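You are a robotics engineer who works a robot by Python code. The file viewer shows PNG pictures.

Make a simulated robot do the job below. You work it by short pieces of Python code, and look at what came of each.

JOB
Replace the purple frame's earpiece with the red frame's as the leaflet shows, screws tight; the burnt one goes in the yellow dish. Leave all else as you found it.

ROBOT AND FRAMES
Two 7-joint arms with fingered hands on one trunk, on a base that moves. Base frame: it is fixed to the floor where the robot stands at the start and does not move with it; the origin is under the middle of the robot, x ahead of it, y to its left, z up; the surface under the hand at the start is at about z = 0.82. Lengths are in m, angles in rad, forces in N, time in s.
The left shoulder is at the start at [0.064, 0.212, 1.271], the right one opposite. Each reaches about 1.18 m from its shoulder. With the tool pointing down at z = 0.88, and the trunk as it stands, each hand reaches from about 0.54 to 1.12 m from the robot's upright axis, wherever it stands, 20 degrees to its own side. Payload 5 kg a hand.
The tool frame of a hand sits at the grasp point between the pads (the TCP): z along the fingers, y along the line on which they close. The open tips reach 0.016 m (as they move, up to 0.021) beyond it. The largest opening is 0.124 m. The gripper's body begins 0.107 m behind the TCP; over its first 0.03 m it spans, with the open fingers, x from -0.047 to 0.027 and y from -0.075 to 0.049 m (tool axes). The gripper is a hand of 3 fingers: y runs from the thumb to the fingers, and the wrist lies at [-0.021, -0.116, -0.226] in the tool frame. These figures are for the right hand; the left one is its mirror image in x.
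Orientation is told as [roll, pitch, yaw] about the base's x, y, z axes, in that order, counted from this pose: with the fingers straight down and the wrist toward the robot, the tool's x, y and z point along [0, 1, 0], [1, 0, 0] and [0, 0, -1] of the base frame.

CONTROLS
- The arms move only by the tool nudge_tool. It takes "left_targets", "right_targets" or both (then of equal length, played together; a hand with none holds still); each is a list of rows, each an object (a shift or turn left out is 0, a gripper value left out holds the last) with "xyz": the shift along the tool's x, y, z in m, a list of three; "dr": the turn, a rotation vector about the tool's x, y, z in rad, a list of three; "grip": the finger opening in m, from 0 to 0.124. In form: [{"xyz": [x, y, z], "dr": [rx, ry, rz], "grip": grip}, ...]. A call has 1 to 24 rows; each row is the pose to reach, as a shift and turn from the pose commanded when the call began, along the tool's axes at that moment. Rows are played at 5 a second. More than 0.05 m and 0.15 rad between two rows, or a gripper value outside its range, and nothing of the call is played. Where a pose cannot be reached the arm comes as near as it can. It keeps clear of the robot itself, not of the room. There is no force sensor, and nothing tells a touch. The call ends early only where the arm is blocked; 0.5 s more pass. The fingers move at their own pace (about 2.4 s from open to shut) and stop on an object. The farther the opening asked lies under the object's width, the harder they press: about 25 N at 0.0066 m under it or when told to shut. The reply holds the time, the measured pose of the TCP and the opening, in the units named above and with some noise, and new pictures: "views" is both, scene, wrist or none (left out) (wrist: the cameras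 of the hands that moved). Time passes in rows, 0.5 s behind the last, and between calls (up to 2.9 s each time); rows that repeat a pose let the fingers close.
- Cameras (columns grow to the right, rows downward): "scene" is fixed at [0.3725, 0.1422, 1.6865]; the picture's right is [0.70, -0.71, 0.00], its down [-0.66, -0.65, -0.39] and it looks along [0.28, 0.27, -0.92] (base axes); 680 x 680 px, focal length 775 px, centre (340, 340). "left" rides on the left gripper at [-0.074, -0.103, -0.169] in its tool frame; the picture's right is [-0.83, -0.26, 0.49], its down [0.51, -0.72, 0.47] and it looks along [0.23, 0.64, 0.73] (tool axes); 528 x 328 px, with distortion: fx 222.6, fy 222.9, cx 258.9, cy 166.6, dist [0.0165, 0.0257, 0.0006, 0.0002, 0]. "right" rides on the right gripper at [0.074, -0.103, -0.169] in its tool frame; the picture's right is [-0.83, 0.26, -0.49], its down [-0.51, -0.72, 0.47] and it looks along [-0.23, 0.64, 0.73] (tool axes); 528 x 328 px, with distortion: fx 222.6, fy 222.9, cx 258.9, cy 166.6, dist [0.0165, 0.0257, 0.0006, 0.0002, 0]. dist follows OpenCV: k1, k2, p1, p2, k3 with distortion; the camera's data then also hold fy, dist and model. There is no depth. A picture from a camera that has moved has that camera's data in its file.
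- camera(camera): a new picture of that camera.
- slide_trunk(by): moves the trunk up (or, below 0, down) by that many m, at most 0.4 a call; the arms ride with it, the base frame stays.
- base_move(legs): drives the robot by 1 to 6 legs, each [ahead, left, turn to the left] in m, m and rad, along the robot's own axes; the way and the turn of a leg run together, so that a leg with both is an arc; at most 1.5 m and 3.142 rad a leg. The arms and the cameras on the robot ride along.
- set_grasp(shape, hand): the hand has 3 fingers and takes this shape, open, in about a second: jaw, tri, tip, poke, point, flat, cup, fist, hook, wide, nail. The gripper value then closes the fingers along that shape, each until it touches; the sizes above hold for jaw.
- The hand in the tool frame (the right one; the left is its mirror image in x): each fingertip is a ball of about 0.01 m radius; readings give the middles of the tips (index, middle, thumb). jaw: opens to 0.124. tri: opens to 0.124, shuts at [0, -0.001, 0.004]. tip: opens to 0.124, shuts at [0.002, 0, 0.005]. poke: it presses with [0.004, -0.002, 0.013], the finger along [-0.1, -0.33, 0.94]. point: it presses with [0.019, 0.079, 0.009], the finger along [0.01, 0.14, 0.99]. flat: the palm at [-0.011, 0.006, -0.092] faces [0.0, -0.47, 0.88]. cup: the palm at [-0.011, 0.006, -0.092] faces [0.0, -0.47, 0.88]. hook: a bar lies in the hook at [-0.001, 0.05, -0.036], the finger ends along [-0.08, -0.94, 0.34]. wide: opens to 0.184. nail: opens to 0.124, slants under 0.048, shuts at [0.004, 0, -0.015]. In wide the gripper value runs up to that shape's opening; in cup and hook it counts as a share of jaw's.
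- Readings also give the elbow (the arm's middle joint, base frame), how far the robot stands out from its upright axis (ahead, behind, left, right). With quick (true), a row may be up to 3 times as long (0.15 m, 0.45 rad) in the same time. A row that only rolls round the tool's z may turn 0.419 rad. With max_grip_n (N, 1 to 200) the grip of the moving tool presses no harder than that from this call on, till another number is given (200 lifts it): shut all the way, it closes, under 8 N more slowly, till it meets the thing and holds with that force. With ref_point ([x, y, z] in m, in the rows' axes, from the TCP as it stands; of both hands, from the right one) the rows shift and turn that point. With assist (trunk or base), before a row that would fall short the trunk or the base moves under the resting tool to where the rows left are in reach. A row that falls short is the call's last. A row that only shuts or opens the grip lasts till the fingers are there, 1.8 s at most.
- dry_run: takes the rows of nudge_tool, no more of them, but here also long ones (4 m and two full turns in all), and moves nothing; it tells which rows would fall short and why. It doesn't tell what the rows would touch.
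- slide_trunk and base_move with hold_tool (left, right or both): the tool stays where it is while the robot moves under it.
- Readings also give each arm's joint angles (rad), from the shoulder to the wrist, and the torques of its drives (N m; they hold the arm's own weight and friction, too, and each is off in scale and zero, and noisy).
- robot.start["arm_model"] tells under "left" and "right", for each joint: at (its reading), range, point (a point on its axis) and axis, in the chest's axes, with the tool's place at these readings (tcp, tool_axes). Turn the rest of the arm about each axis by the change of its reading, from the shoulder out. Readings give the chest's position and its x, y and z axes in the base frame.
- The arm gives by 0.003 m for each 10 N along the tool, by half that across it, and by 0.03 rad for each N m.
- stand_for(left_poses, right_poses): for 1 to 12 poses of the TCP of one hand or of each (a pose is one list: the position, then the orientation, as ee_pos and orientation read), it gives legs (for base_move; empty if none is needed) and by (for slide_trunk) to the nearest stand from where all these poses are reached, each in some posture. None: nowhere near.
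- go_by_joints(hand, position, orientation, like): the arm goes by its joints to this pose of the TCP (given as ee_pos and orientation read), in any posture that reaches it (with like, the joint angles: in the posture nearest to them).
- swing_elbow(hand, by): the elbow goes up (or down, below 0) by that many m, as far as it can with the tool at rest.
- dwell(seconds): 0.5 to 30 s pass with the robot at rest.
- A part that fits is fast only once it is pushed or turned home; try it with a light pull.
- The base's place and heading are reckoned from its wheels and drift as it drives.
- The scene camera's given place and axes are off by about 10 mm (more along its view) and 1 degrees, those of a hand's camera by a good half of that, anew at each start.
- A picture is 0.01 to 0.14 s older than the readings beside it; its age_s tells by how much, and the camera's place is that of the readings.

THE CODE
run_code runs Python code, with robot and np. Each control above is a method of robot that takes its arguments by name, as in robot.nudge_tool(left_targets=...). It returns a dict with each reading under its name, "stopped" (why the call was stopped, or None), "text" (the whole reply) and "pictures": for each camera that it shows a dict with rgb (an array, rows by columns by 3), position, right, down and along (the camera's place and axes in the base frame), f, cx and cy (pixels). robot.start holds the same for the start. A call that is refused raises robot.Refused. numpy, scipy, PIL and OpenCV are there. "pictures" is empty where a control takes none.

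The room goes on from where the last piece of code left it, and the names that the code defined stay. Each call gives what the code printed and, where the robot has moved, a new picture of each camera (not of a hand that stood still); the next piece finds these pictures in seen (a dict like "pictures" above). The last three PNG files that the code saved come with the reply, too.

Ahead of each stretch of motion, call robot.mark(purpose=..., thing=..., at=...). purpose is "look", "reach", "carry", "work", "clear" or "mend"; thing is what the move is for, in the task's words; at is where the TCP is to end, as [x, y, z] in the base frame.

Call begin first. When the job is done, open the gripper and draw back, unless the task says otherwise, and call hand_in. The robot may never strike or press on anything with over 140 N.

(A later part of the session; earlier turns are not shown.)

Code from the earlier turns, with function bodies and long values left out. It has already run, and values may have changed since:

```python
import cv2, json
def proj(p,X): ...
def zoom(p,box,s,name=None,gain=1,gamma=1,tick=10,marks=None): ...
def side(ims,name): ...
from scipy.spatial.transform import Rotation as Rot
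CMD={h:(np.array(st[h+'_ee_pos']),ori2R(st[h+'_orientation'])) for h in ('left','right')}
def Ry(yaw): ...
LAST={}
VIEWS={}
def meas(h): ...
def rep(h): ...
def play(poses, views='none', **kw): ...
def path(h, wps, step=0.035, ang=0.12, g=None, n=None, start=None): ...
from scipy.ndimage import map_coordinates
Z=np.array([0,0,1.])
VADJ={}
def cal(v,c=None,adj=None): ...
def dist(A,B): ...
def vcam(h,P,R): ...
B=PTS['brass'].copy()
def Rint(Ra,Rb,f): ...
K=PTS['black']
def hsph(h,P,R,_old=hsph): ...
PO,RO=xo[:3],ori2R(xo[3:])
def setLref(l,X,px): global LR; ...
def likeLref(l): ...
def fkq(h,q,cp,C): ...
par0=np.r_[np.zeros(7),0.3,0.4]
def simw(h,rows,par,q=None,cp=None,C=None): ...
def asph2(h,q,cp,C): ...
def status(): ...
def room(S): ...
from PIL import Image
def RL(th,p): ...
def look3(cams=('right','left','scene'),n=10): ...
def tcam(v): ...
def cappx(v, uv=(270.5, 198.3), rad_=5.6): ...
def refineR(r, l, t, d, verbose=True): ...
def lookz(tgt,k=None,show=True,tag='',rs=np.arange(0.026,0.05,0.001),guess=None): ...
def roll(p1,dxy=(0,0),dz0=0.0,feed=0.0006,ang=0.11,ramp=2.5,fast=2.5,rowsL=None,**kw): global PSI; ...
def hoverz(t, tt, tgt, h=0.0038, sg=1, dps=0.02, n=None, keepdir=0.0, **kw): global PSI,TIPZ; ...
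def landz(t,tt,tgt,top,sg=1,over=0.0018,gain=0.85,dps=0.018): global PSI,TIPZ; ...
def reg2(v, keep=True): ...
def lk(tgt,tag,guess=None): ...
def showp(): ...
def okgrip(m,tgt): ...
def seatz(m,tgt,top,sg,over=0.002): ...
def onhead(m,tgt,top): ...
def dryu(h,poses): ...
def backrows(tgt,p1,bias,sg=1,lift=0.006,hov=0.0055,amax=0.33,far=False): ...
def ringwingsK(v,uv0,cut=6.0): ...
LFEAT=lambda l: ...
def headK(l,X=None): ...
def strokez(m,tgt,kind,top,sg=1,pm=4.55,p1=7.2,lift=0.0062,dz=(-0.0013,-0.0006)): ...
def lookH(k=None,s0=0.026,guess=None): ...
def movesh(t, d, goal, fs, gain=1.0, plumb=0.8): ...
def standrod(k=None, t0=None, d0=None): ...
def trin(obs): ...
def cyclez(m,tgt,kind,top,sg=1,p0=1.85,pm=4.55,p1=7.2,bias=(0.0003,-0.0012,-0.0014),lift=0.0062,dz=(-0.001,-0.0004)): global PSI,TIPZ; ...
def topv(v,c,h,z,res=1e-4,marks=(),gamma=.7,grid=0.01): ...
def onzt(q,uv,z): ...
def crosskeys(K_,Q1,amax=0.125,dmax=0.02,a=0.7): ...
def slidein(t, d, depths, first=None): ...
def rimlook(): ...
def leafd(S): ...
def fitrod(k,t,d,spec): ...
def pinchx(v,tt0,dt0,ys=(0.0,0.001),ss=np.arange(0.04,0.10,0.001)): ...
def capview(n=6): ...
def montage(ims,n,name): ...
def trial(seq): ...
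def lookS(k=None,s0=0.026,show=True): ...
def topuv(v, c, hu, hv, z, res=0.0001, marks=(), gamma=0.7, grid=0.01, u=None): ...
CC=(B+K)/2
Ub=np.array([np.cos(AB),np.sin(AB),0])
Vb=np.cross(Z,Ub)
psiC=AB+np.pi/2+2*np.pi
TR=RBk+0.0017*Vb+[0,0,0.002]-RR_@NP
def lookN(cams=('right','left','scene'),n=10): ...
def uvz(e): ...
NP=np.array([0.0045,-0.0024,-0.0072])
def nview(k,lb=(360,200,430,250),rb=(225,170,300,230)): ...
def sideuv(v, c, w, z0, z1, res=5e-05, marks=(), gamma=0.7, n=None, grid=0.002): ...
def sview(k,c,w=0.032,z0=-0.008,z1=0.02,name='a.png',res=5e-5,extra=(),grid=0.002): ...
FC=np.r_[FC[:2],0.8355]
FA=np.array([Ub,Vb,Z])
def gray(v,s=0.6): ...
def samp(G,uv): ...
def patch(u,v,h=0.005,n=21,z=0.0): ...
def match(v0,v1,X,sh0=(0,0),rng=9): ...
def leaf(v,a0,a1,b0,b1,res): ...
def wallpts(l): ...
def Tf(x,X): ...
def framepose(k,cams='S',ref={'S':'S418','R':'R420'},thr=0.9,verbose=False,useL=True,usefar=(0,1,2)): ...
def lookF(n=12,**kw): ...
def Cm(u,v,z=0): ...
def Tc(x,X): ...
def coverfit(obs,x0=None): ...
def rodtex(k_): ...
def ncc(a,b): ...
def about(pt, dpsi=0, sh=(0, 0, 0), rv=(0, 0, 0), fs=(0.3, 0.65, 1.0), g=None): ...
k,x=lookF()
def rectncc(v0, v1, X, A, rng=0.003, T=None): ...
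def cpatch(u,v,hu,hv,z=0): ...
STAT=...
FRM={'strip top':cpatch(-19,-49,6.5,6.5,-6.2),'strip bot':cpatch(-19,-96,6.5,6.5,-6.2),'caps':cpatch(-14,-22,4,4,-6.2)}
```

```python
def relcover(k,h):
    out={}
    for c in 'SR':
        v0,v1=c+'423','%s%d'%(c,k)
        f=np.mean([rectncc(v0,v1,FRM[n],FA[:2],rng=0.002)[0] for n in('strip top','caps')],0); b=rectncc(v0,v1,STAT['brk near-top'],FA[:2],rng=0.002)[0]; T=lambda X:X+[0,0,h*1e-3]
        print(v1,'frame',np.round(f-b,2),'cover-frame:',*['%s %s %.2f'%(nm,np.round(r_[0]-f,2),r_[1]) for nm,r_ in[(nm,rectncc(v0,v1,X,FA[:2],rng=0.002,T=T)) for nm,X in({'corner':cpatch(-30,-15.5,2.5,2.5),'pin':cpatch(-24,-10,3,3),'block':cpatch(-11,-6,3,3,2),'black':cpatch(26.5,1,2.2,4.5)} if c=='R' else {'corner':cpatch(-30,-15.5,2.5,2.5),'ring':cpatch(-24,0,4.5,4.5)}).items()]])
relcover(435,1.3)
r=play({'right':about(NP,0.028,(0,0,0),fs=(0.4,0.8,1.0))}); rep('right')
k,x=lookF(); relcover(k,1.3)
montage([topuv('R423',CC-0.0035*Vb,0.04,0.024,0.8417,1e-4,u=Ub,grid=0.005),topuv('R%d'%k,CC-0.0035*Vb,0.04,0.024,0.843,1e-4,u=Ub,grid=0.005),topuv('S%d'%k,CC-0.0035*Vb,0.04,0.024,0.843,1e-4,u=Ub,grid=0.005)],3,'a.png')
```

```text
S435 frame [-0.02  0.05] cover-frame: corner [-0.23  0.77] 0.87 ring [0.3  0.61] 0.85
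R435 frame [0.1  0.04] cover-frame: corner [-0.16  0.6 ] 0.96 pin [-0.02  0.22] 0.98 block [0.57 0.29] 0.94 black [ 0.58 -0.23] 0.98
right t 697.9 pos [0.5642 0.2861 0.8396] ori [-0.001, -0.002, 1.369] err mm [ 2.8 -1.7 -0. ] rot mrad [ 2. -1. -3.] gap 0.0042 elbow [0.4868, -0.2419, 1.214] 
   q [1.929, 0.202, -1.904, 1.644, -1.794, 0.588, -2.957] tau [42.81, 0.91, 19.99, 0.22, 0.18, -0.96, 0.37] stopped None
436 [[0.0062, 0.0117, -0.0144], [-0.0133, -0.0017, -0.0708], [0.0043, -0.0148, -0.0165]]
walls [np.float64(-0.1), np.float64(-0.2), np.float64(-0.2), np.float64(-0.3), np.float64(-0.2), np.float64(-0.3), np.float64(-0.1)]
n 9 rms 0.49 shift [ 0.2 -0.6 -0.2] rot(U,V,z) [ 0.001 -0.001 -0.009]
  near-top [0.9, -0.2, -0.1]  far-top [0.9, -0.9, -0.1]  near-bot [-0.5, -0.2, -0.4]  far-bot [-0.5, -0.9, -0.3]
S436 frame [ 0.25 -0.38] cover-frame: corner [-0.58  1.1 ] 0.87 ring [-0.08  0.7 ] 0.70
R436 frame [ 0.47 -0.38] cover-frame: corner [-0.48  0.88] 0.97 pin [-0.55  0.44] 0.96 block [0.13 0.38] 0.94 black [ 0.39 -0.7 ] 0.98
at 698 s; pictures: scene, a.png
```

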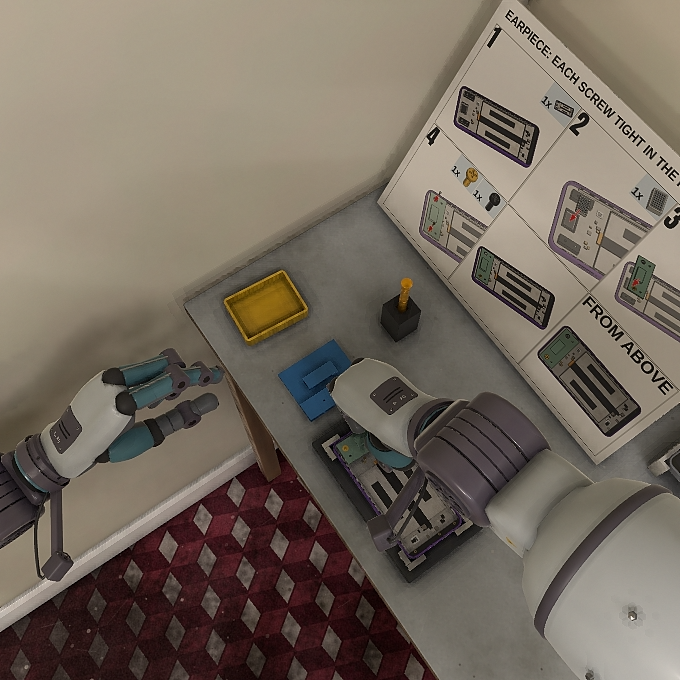

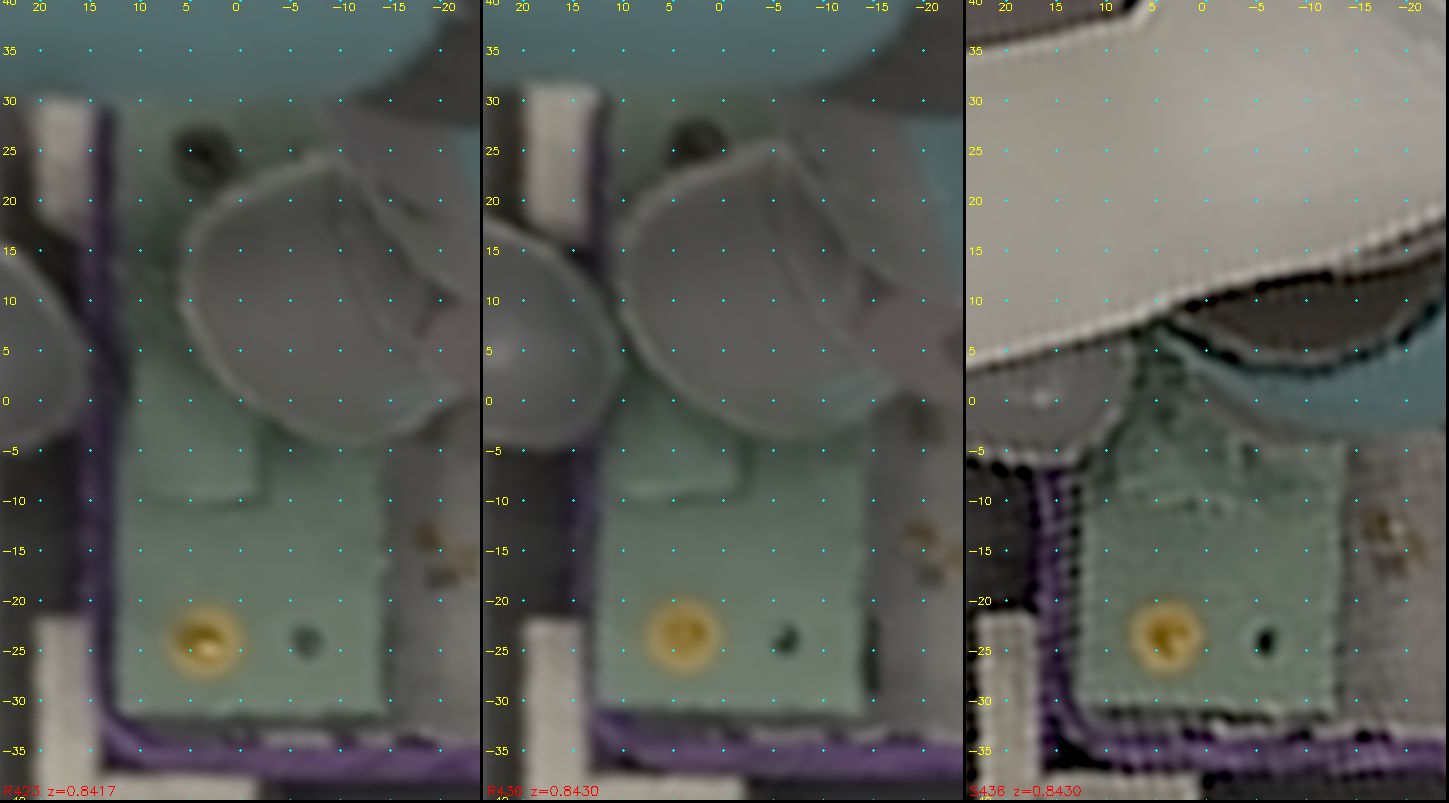

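```python
status(); cpN=np.array(LAST['chest position']); CN=np.array(LAST['chest axes']).T
LT_=np.array([[-0.003,0.007,0.004,.009],[-0.004,0.026,-0.010,.012],[-0.008,0.048,-0.042,.015],[-0.008,0.035,-0.09,.02],[0,-0.008,0.003,.011],[0,-0.024,-0.022,.014],[-0.003,-0.048,-0.06,.02],[-0.003,-0.048,-0.10,.022],[0.013,-0.004,-0.06,.01],[0.015,0.02,-0.04,.012],[0.018,0.052,-0.045,.015]])
print(np.round(hsph('left',np.zeros(3),np.eye(3)),3))
def lsph(q):
    S=asph2('left',q,cpN,CN); P,R,_,_=fkq('left',q,cpN,CN); return np.vstack([np.c_[P+LT_[:,:3]@R.T,LT_[:,3]],S[3:13],S[19:]])
SRn=asph2('right',np.array(LAST['right_joint angles']),cpN,CN)
def furn(S):
    c=(S[:,:3]-FC)@FA.T; r=S[:,3]
    def box(lo,hi): return np.linalg.norm(np.maximum(np.maximum(np.array(lo)-c,c-np.array(hi)),0),axis=1)-r
    return np.min([box([-.036,-.075,-.003],[-.033,.077,.0042]),box([-.05,-.091,-.02],[.05,.091,-.0028]),box([-.031,.046,0],[.031,.074,.009]),box([-.074,-.6,-.1],[.4,.36,-.0155])],0)
def Rhold(th,p,rho): return RL(th,p)@Rot.from_rotvec([0,0,rho]).as_matrix()
print(np.round(RL(0,25),2),np.round(Rhold(0,25,-0.5),2),np.round(RO,2))
res=[]
for th in(-0.4,-0.1,0.2,0.5):
  for p in(22,32):
    for rho in(-0.7,-0.35,0,0.35):
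      for v_ in(-0.015,0.005):
        R_=Rhold(th,p,rho); tips=LT_[[0,4]]; low=np.argmin((tips[:,:3]@R_.T)[:,2]-tips[:,3]); T=FC-0.008*Ub+v_*Vb+[0,0,tips[low,3]]-R_@tips[low,:3]
        rows=path('left',[(T+[-0.04,0.01,0.035],R_),(T,R_)]); o=simw('left',rows,par0); S=lsph(o[-1,:7]); wl=min(room(asph2('left',x[:7],cpN,CN))[0] for x in o)
        res.append((th,p,rho,v_,o[:,8].max(),wl,dist(S,SRn),np.delete(furn(S),[0,4]).min(),o[-1,7],len(rows)))
res=np.array(res); sc=np.minimum(np.minimum(res[:,5],res[:,6]-0.01),res[:,7]*3)-res[:,4]; np.set_printoptions(suppress=True); print(np.round(res[np.argsort(-sc)[:16]],3))
```

```text
t 697.9 base [-0.0519, 0.0263, 0.003] out [0.686, 0.26, 0.595, 0.353] chest [-0.0059, 0.0297, 1.2724] pitch 0.44 travel [-0.457, 0.106] None
  left [0.467, 0.4376, 0.8849] [-0.54, -1.136, 0.25] q [-0.253, 0.621, 0.269, 2.059, 0.384, 0.419, 0.503] el [-0.2087, 0.5284, 0.9469] [0.026 0.586 0.07  0.112 0.789]
  right [0.5642, 0.2861, 0.8396] [-0.001, -0.002, 1.369] q [1.929, 0.202, -1.904, 1.644, -1.794, 0.588, -2.957] el [0.4868, -0.2419, 1.214] [0.195 0.275 0.018 0.118 0.843]
[[-0.01   0.044 -0.068  0.014]
 [-0.008  0.035 -0.097  0.019]
 [ 0.018  0.035 -0.097  0.019]
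 [-0.008 -0.047 -0.095  0.022]
 [-0.01  -0.038 -0.128  0.022]
 [-0.004  0.    -0.117  0.024]
 [ 0.018  0.    -0.117  0.022]
 [ 0.012 -0.04  -0.142  0.03 ]
 [ 0.021 -0.075 -0.175  0.042]
 [ 0.021 -0.116 -0.226  0.068]
 [-0.076 -0.107 -0.174  0.019]
 [-0.05  -0.1   -0.185  0.016]
 [-0.025 -0.095 -0.19   0.02 ]
 [-0.005  0.01  -0.014  0.012]
 [-0.006  0.031 -0.02   0.015]
 [-0.008  0.05  -0.046  0.016]
 [-0.003 -0.013 -0.016  0.013]
 [-0.003 -0.041 -0.026  0.017]
 [-0.006 -0.058 -0.065  0.018]]
[[ 0.42  0.    0.91]
 [ 0.   -1.    0.  ]
 [ 0.91  0.   -0.42]] [[ 0.37  0.2   0.91]
 [ 0.48 -0.88  0.  ]
 [ 0.8   0.43 -0.42]] [[ 0.24  0.4   0.88]
 [ 0.95  0.11 -0.31]
 [-0.22  0.91 -0.36]]
[[ 0.5   32.    -0.35  -0.015  0.     0.04   0.014  0.001  0.831 16.   ]
 [ 0.5   22.     0.    -0.015  0.     0.013  0.008  0.004  0.872 20.   ]
 [ 0.2   32.    -0.7   -0.015  0.     0.044  0.014 -0.003  0.849 13.   ]
 [ 0.5   32.    -0.7   -0.015  0.     0.051  0.014 -0.003  0.805 13.   ]
 [ 0.2   22.    -0.35  -0.015  0.     0.029  0.014 -0.003  0.888 17.   ]
 [ 0.5   22.    -0.35  -0.015  0.     0.041  0.014 -0.003  0.818 17.   ]
 [ 0.5   22.     0.     0.005  0.     0.001 -0.001  0.004  0.886 20.   ]
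 [ 0.2   32.    -0.7    0.005  0.     0.041 -0.002 -0.003  0.858 13.   ]
 [ 0.5   32.    -0.35   0.005  0.     0.038 -0.002  0.001  0.841 16.   ]
 [ 0.2   22.    -0.35   0.005  0.     0.017 -0.002 -0.003  0.899 17.   ]
 [ 0.5   22.    -0.35   0.005  0.     0.039 -0.002 -0.003  0.823 17.   ]
 [ 0.5   32.    -0.7    0.005  0.     0.049 -0.002 -0.003  0.806 13.   ]
 [ 0.2   22.    -0.7    0.005  0.     0.043 -0.002 -0.007  0.841 13.   ]
 [ 0.2   22.    -0.7   -0.015  0.     0.046  0.014 -0.007  0.835 13.   ]
 [-0.1   22.    -0.7    0.005  0.     0.012 -0.002 -0.007  0.912 13.   ]
 [-0.1   22.    -0.7   -0.015  0.     0.021  0.014 -0.007  0.903 13.   ]]
at 698 s; pictures: none, as the robot has not moved
```

```python
res=[]
for th in(0.1,0.3,0.5):
  for p in(28,34):
    for rho in(-0.5,-0.3,-0.1):
      for v_ in(-0.02,-0.03):
        R_=Rhold(th,p,rho); tips=LT_[[0,4]]; low=np.argmin((tips[:,:3]@R_.T)[:,2]-tips[:,3]); T=FC-0.008*Ub+v_*Vb+[0,0,tips[low,3]]-R_@tips[low,:3]
        rows=path('left',[(T+[-0.075,0.02,0.04],R_),(T+[-0.01,0,0.016],R_),(T,R_)]); o=simw('left',rows,par0); S=lsph(o[-1,:7]); wl=min(room(asph2('left',x[:7],cpN,CN))[0] for x in o); dm=min(dist(lsph(x[:7]),SRn) for x in o)
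        res.append((th,p,rho,v_,o[:,8].max(),wl,dist(S,SRn),dm,np.delete(furn(S),[0,4]).min(),o[-1,7],*proj(vcam('left',T,R_),B)))
res=np.array(res); sc=np.minimum(np.minimum(res[:,5],res[:,7]-0.005),res[:,8]*4)-res[:,4]; print(np.round(res[np.argsort(-sc)[:14]],3))
```

```text
[[  0.3    28.     -0.3    -0.02    0.      0.015   0.018   0.018   0.      0.881 266.581 343.74 ]
 [  0.3    28.     -0.3    -0.03    0.      0.021   0.027   0.027   0.      0.875 266.833 358.812]
 [  0.3    34.     -0.5    -0.02    0.002   0.037   0.018   0.018   0.      0.858 245.544 336.683]
 [  0.5    28.     -0.3    -0.02    0.004   0.037   0.018   0.018   0.      0.828 266.263 331.182]
 [  0.3    34.     -0.5    -0.03    0.005   0.038   0.027   0.027   0.      0.852 243.19  349.536]
 [  0.5    28.     -0.3    -0.03    0.005   0.038   0.027   0.027   0.      0.824 266.439 342.635]
 [  0.5    34.     -0.5    -0.02    0.007   0.042   0.018   0.018   0.      0.813 246.692 323.065]
 [  0.5    28.     -0.1    -0.02    0.019   0.015   0.018   0.018   0.003   0.859 282.955 334.137]
 [  0.5    34.     -0.5    -0.03    0.009   0.043   0.027   0.027   0.      0.81  244.782 332.637]
 [  0.5    28.     -0.1    -0.03    0.021   0.022   0.027   0.027   0.003   0.852 284.959 346.924]
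 [  0.5    28.     -0.5    -0.02    0.      0.043   0.018   0.018  -0.002   0.81  251.433 324.17 ]
 [  0.5    28.     -0.5    -0.03    0.      0.044   0.027   0.027  -0.002   0.808 250.215 333.931]
 [  0.1    28.     -0.5    -0.02    0.      0.007   0.018   0.018  -0.002   0.904 246.222 348.309]
 [  0.1    28.     -0.5    -0.03    0.      0.013   0.027   0.027  -0.002   0.898 243.828 365.121]]
at 698 s; pictures: none, as the robot has not moved
```

```python
def holdplan(th,p,rho,u_,v_):
    R_=Rhold(th,p,rho); tips=LT_[[0,4]]; low=np.argmin((tips[:,:3]@R_.T)[:,2]-tips[:,3]); T=FC+u_*Ub+v_*Vb+[0,0,tips[low,3]]-R_@tips[low,:3]
    rows=path('left',[(T+[-0.085,0.05,0.045],Rint(RO,R_,0.75)),(T+[-0.035,0.0,0.032],R_),(T+[0,0,0.012],R_)]); o=simw('left',rows+[(T,R_,None)],par0); S=lsph(o[-1,:7])
    print((th,p,rho,u_,v_),len(rows),'err %.3f wall %.3f hands %.3f'%(o[:,8].max(),min(room(asph2('left',x[:7],cpN,CN))[0] for x in o),min(dist(lsph(x[:7]),SRn) for x in o)),'furn',np.round(furn(S)[:21]*1e3).astype(int).tolist(),'path %.3f'%min(furn(lsph(x[:7])).min() for x in o[:-1]),np.round(o[-1,:8],2)); return T,R_,rows
for a in[(0.3,33,-0.42,-0.008,-0.025),(0.3,36,-0.35,-0.008,-0.025),(0.35,36,-0.25,-0.008,-0.025),(0.4,33,-0.25,-0.006,-0.025),(0.35,38,-0.42,-0.004,-0.025)]: T,R_,rows=holdplan(*a)
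```

```text
(0.3, 33, -0.42, -0.008, -0.025) 14 err 0.000 wall 0.038 hands 0.019 furn [7, 17, 36, 51, 3, 1, 24, 54, 44, 41, 59, 47, 74, 66, 81, 89, 113, 143, 130, 139, 141] path 0.013 [ 0.22  0.61 -0.37  2.33 -0.19 -0.62 -0.24  0.87]
(0.3, 36, -0.35, -0.008, -0.025) 15 err 0.000 wall 0.016 hands 0.019 furn [6, 16, 35, 52, 3, 3, 27, 59, 46, 42, 57, 52, 79, 69, 82, 94, 118, 148, 135, 144, 145] path 0.015 [ 0.3   0.71 -0.43  2.34 -0.11 -0.7  -0.23  0.89]
(0.35, 36, -0.25, -0.008, -0.025) 15 err 0.009 wall 0.004 hands 0.019 furn [5, 13, 30, 50, 3, 4, 29, 61, 45, 41, 53, 54, 79, 67, 81, 95, 121, 150, 136, 145, 147] path 0.015 [ 0.34  0.73 -0.48  2.35 -0.09 -0.78 -0.27  0.89]
(0.4, 33, -0.25, -0.006, -0.025) 16 err 0.004 wall 0.036 hands 0.019 furn [5, 13, 28, 47, 3, 3, 26, 56, 43, 40, 52, 49, 73, 61, 76, 90, 115, 145, 129, 138, 141] path 0.015 [ 0.3   0.63 -0.44  2.35 -0.19 -0.78 -0.32  0.87]
(0.35, 38, -0.42, -0.004, -0.025) 14 err 0.002 wall 0.038 hands 0.019 furn [7, 18, 39, 55, 3, 3, 25, 58, 46, 46, 61, 51, 78, 68, 82, 93, 116, 145, 128, 138, 141] path 0.015 [ 0.28  0.61 -0.39  2.34 -0.14 -0.75 -0.21  0.86]
at 698 s; pictures: none, as the robot has not moved
```

```python
TH,RH,rows=holdplan(0.35,38,-0.42,-0.004,-0.025); txt=dryu('left',rows+[(TH,RH)]); print(txt,TH)
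if 'every' in txt:
    robot.mark(purpose='reach',thing='purple frame',at=[float(x) for x in TH])
    r=play({'left':[(p,R_,0.004) for p,R_,g in rows]}); rep('left'); rep('right'); print(LAST['left_fingertips'])
    k=look3(n=10); VADJ['S%d'%k]=np.zeros(6); VADJ['R%d'%k]=VADJ['R423'].copy()
    Pl,Rl=meas('left'); FL=np.array([Pl+Rl@np.array(LAST['left_fingertips'][i]) for i in(0,2)]); print([uvz(f-FC) for f in FL])
    side([zoom(VIEWS['R%d'%k],(140,170,300,328),4,gamma=.7,tick=20,marks=proj(cal('R%d'%k),FL)),zoom(VIEWS['L%d'%k],(160,168,360,328),4,gamma=.7,tick=20,marks=proj(cal('L%d'%k),np.vstack([FL,[B,K]])))],'a.png')
```

```text
(0.35, 38, -0.42, -0.004, -0.025) 14 err 0.002 wall 0.038 hands 0.019 furn [7, 18, 39, 55, 3, 3, 25, 58, 46, 46, 61, 51, 78, 68, 82, 93, 116, 145, 128, 138, 141] path 0.015 [ 0.28  0.61 -0.39  2.34 -0.14 -0.75 -0.21  0.86]
every row is in reach [0.5391 0.1954 0.8509]
left t 701.4 pos [0.5401 0.1958 0.8631] ori [0.862, -0.324, -0.952] err mm [1.  0.4 0.2] rot mrad [2. 3. 0.] gap 0.0053 elbow [-0.0136, 0.504, 0.8585] 
   q [0.291, 0.607, -0.391, 2.358, -0.115, -0.784, -0.227] tau [10.88, 12.08, 7.4, 16.15, -0.58, 1.63, 0.09] stopped None
right t 701.4 pos [0.5637 0.2862 0.8398] ori [-0.001, -0.002, 1.369] err mm [ 2.3 -1.6  0.2] rot mrad [ 2. -1. -3.] gap 0.004 elbow [0.4868, -0.2419, 1.214] 
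   q [1.929, 0.202, -1.904, 1.644, -1.792, 0.59, -2.957] tau [43.34, -0.42, 19.54, 0.37, 0.23, -1.2, 0.33] stopped None
[[-0.0025, 0.0124, 0.0052], [0.0138, -0.0036, -0.0566], [0.0004, -0.0131, 0.0023]]
[array([ 11.67, -38.54,  26.54]), array([ -6.92, -21.13,  22.3 ])]
at 701 s; pictures: scene, left, a.png
```

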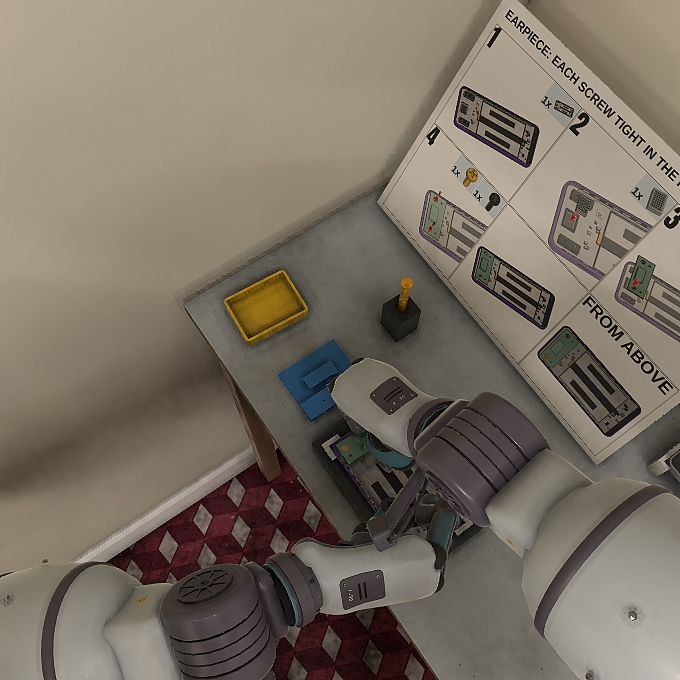

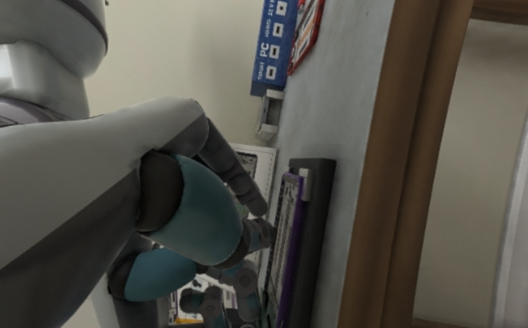

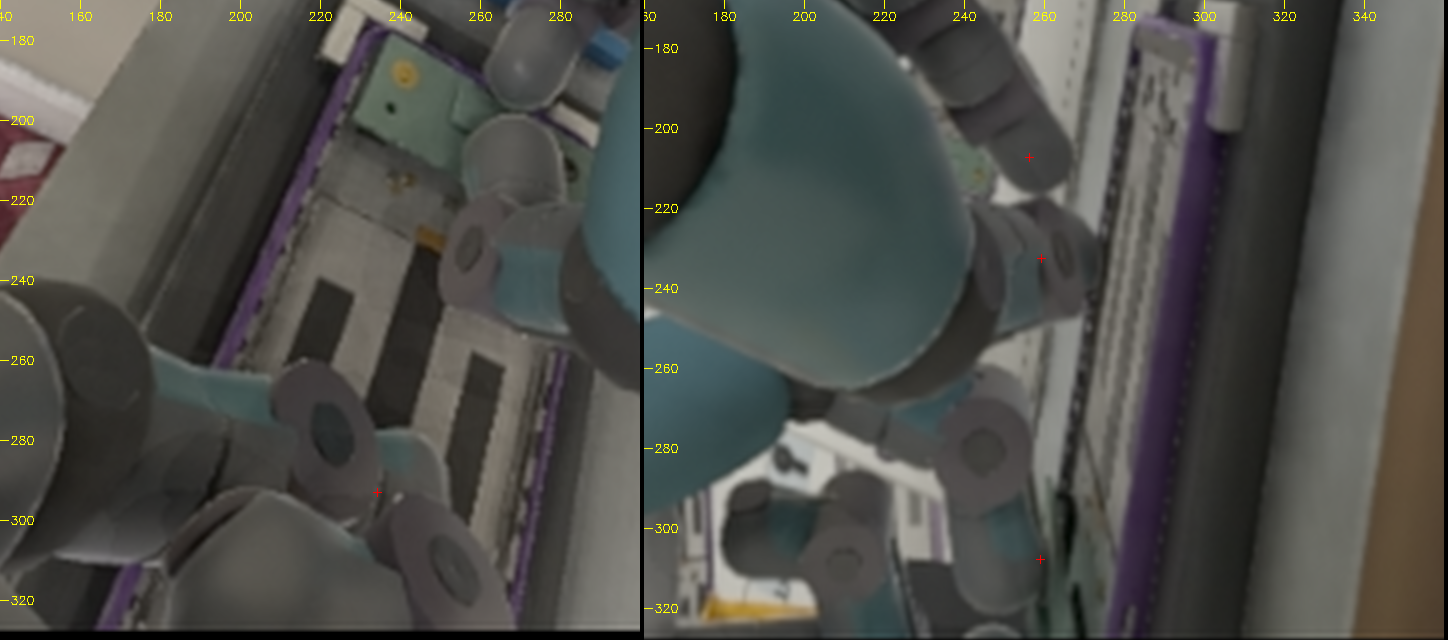

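```python
P0,R0_=CMD['left']
robot.mark(purpose='work',thing='purple frame',at=[float(x) for x in P0-[0,0,0.0135]])
r=play({'left':[(P0+[0,0,-z],R0_,None) for z in(0.005,0.009,0.012,0.0135)]}); rep('left'); print(LAST['left_fingertips'])
k=look3(n=10); VADJ['S%d'%k]=np.zeros(6); VADJ['R%d'%k]=VADJ['R423'].copy()
Pl,Rl=meas('left'); FL=np.array([Pl+Rl@np.array(LAST['left_fingertips'][i]) for i in(0,2)]); print([uvz(f-FC) for f in FL])
side([zoom(VIEWS['R%d'%k],(140,170,300,328),4,gamma=.7,tick=20,marks=proj(cal('R%d'%k),FL)),zoom(VIEWS['L%d'%k],(200,168,320,328),4,gamma=.6,tick=20,marks=proj(cal('L%d'%k),np.vstack([FL,[B,K]])))],'a.png')
```

```text
left t 702.7 pos [0.5415 0.1942 0.8495] ori [0.865, -0.325, -0.955] err mm [ 2.4 -1.2  0.1] rot mrad [ 3. -0. -2.] gap 0.0041 elbow [-0.0223, 0.4985, 0.8623] 
   q [0.278, 0.597, -0.393, 2.339, -0.134, -0.756, -0.225] tau [8.66, 11.12, 5.57, 12.58, -0.19, 0.58, 0.15] stopped None
[[-0.0025, 0.0124, 0.0052], [0.0138, -0.0036, -0.0566], [0.0025, -0.0105, 0.0032]]
[array([ 13.33, -39.87,  12.96]), array([ -2.26, -22.43,  10.48])]
at 703 s; pictures: scene, left, a.png
```

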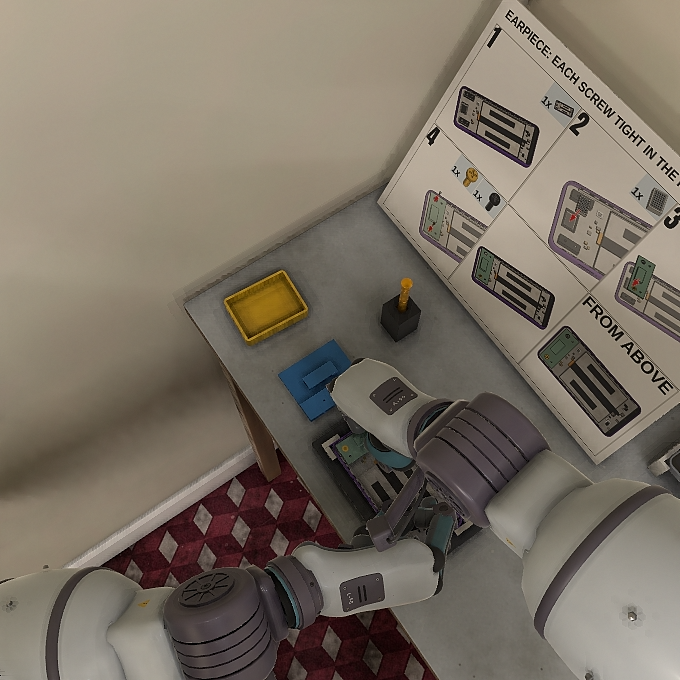

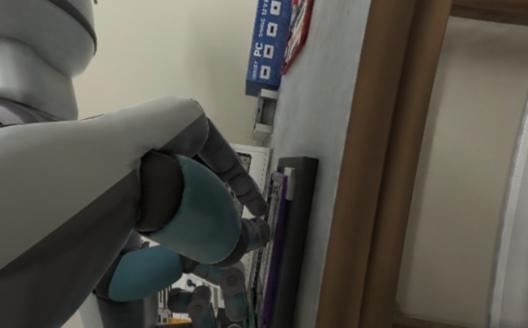

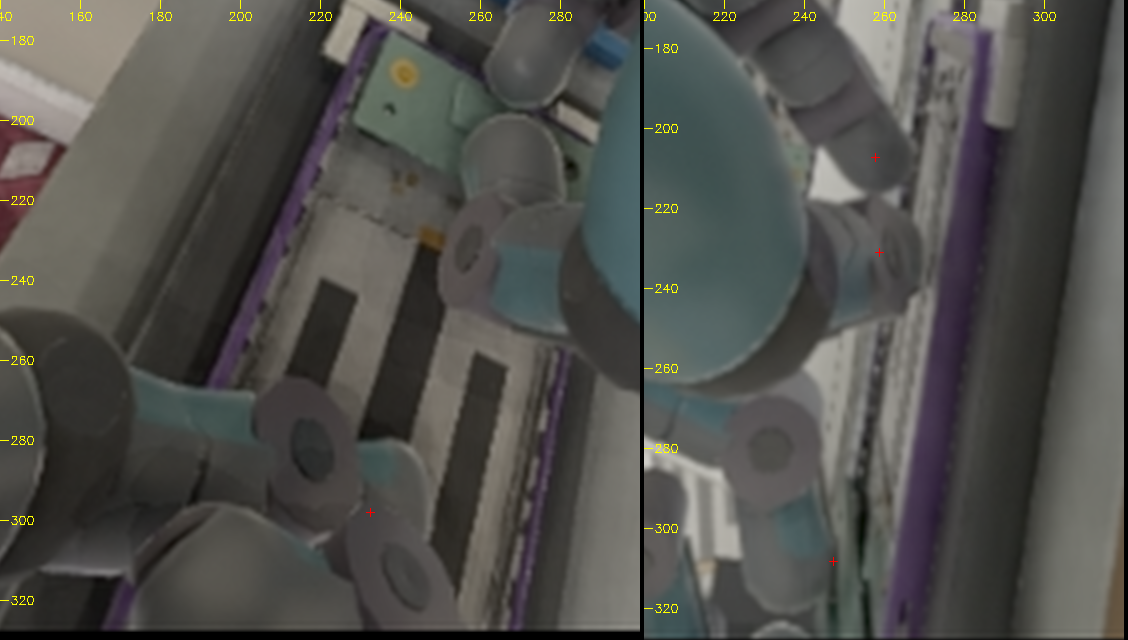

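```python
robot.mark(purpose='carry',thing='green cover',at=[float(x) for x in TR])
r=play({'right':about(NP,0.008,(-0.4,0.4,3.0),fs=(0.15,0.3,0.45,0.6,0.75,0.9,1.0))}); rep('right'); print(LAST['right_fingertips'])
k=look3(n=12); VADJ['S%d'%k]=np.zeros(6); VADJ['R%d'%k]=VADJ['R423'].copy()
montage([zoom(VIEWS['R%d'%k_],(215,168,296,232),9,gamma=.6,tick=5) for k_ in(k-1,k)],2,'a.png')
def rotL(v,box=(225,240,285,328),s=9): return np.ascontiguousarray(np.rot90(zoom(VIEWS[v],box,s,gamma=.55,tick=0),-1))
montage([rotL('L%d'%k_) for k_ in(k-1,k)],2,'b.png')
```

```text
right t 704.8 pos [0.561  0.2858 0.8434] ori [0.002, -0.002, 1.378] err mm [-0.1 -2.5  0.8] rot mrad [ 2.  2. -2.] gap 0.0 elbow [0.4876, -0.2401, 1.2189] 
   q [1.93, 0.202, -1.901, 1.644, -1.78, 0.592, -2.972] tau [42.97, 0.59, 18.39, -0.03, 0.28, -1.14, 0.33] stopped None
[[0.0063, 0.0082, -0.0138], [-0.0136, -0.0039, -0.0584], [0.0036, -0.0091, -0.0164]]
at 705 s; pictures: scene, right, a.png, b.png
```

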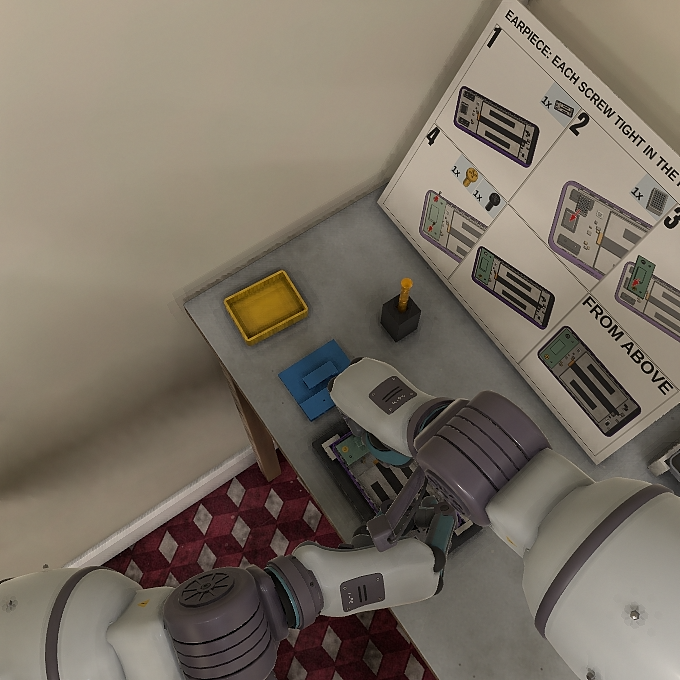

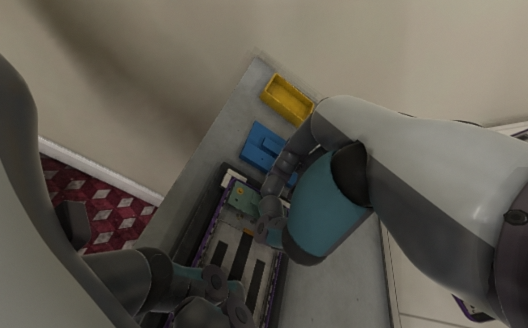

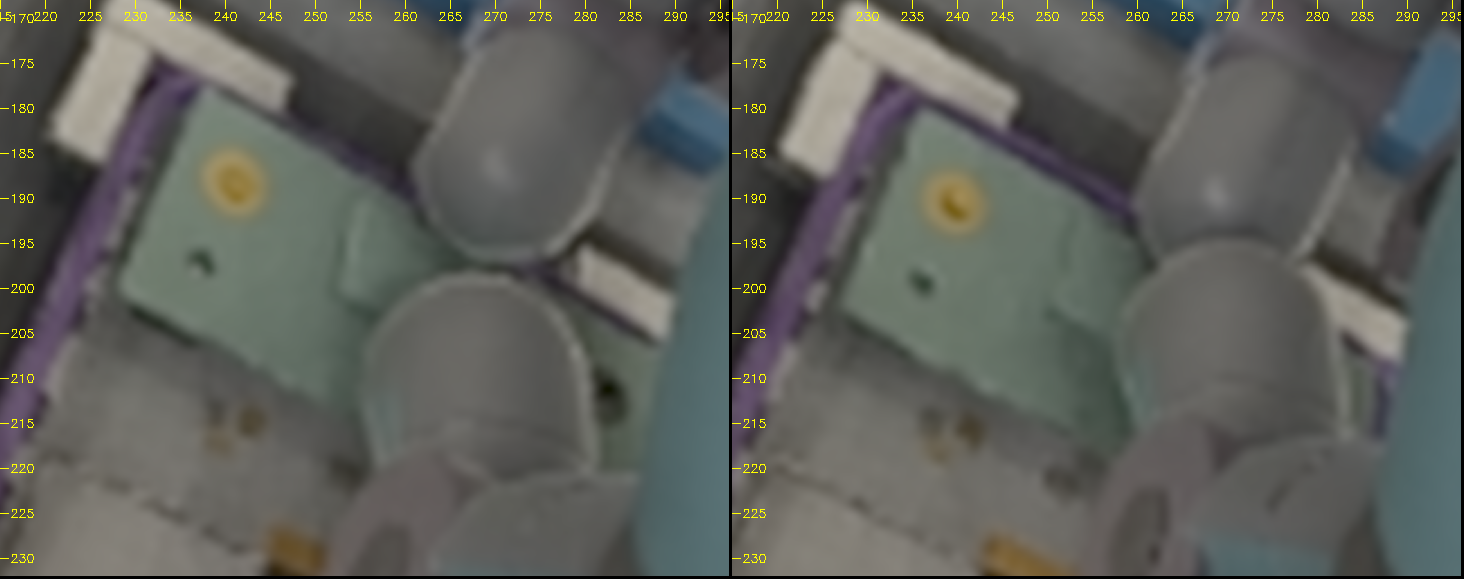

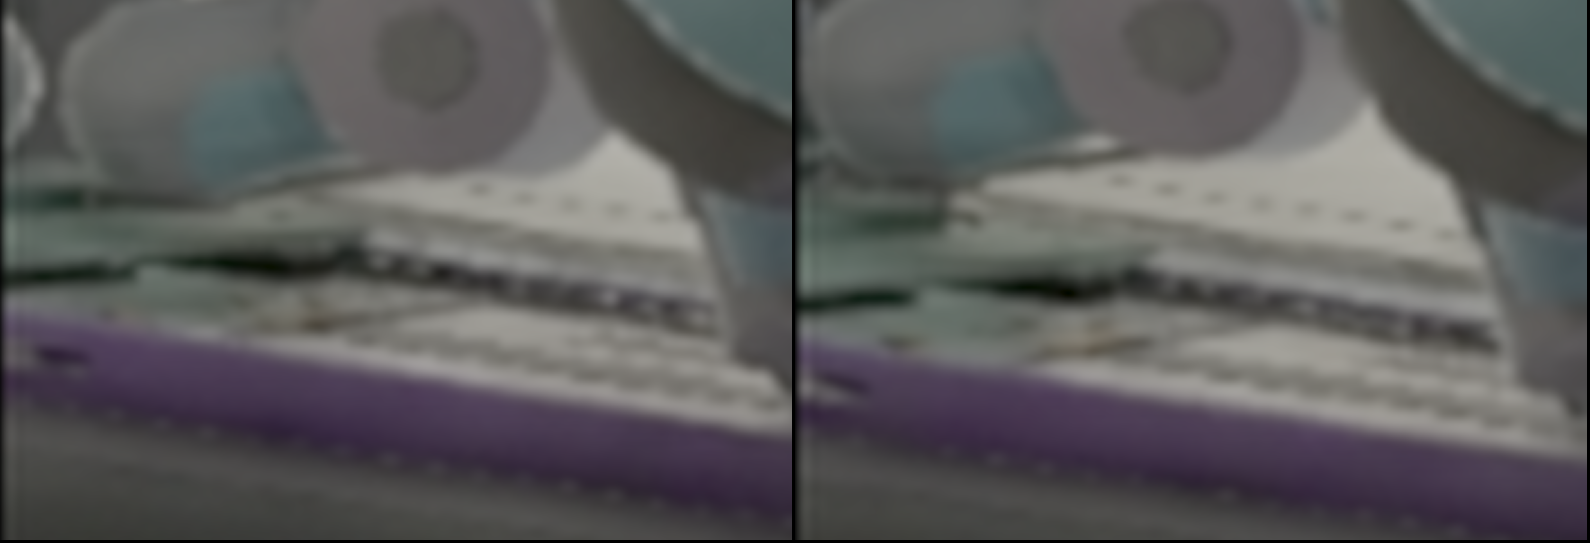

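```python
ims=[]
for k_,top in((375,2.0),(376,2.0),(380,2.3),(382,2.3),(386,2.4),(387,2.4),(389,2.4),(403,2.4),(404,2.4),(405,2.4),(406,2.4),(409,2.4),(410,2.4),(414,2.4)):
    l='L%d'%k_
    if l!=LR: likeLref(l)
    q=cal(l); n=np.cross(Z,K-q['position']); n/=-np.linalg.norm(n); xs=np.arange(-0.0022,0.0022,2e-5); zs=np.arange(0.0011,-0.0016,-1e-5)+top*1e-3
    uv=proj(q,K+xs[None,:,None]*n+zs[:,None,None]*Z); g=map_coordinates(VIEWS[l]['fl'].mean(2),[uv[...,1],uv[...,0]],order=3); g=np.clip(g/np.percentile(g,90)/0.8,0,1)**0.7
    im=np.ascontiguousarray(np.repeat((g*255).astype(np.uint8)[...,None],3,2)); cv2.putText(im,'%d %.2f'%(k_,VIEWS[l]['log']['right_orientation'][2]),(2,12),0,.45,(255,0,0),1); ims.append(im)
montage(ims,7,'a.png')
ims=[]
for v in [v for v in VIEWS if v[0]=='S' and v[1:].isdigit() and int(v[1:]) in (280,372,373,388,389,394,395,396,399,400,401,402,415,418)]:
    VADJ[v]=np.zeros(6); im=topuv(v,K,0.004,0.004,0.8435,4e-5,grid=0,gamma=.5); ims.append(im)
montage(ims,7,'b.png')
```

```text
at 705 s; pictures: a.png, b.png
```

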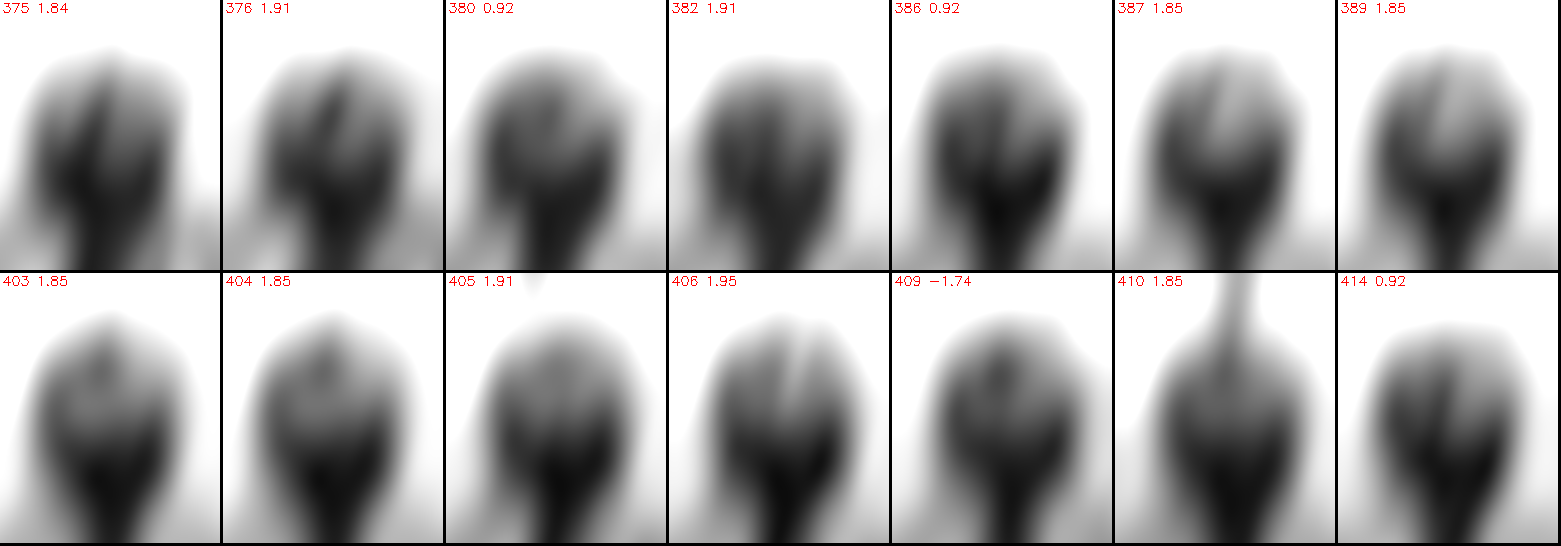

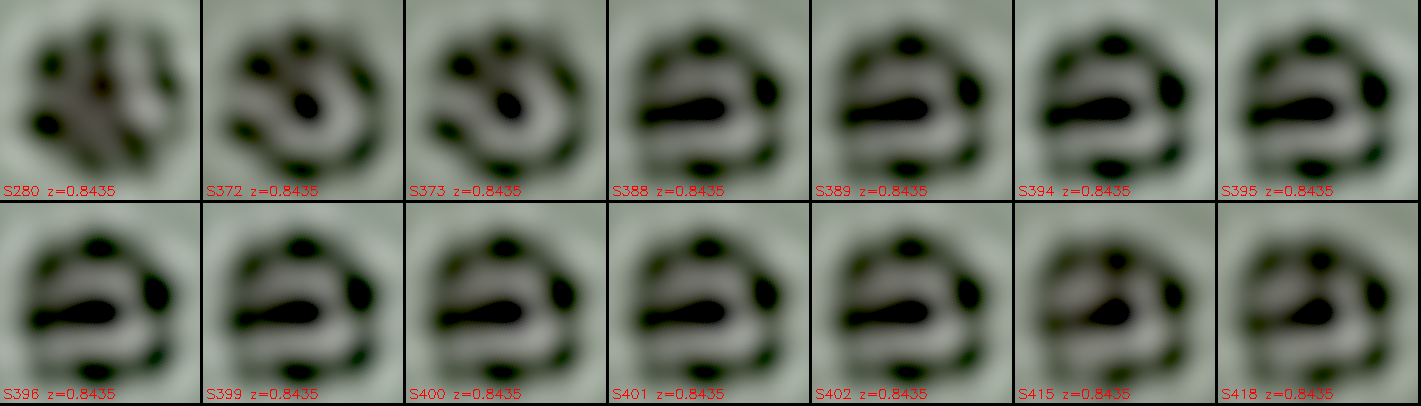

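```python
NS=np.array([0.005,-0.0005,-0.0062]); Kn=K+0.0007*Ub-0.0008*Vb
P0,R0_=CMD['right']; biasN=np.array([0.001,-0.0015,-0.0014]); RN=Ry(psiC-0.03); G=Kn+[0,0,0.007]-RN@NS-biasN
robot.mark(purpose='reach',thing='black screw',at=[float(x) for x in G-[0,0,0.007]])
rows=path('right',[(P0+[0.004,0,0.006],Rint(R0_,RN,0.3)),((P0+G)/2+[0.004,0,0.006],Rint(R0_,RN,0.7)),(G,RN)],step=0.007)
r=play({'right':rows}); rep('right'); print(LAST['right_fingertips'])
k=look3(n=16); VADJ['S%d'%k]=np.zeros(6); VADJ['R%d'%k]=VADJ['R423'].copy(); print(k)
side([zoom(VIEWS['R%d'%k],(195,160,296,232),8,gamma=.6,tick=5,marks=proj(cal('R%d'%k),np.array([B,K]))),zoom(VIEWS['S%d'%k],(325,415,385,475),10,gamma=.7,tick=5)],'a.png')
Image.fromarray(rotL('L%d'%k,(220,268,275,328),20)).save('b.png')
```

```text
right t 706.5 pos [0.5861 0.2817 0.8451] ori [-0.001, -0.001, 1.35] err mm [ 0.7 -2.4  1.2] rot mrad [ 1. -1. -4.] gap 0.0 elbow [0.4896, -0.236, 1.2358] 
   q [1.972, 0.188, -1.948, 1.597, -1.705, 0.546, -3.004] tau [44.21, 1.36, 19.82, -0.77, 0.16, -1.08, 0.36] stopped None
[[0.0073, 0.0072, -0.014], [-0.0129, -0.0032, -0.0716], [0.0034, -0.0086, -0.0169]]
440
at 707 s; pictures: scene, right, a.png, b.png
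```

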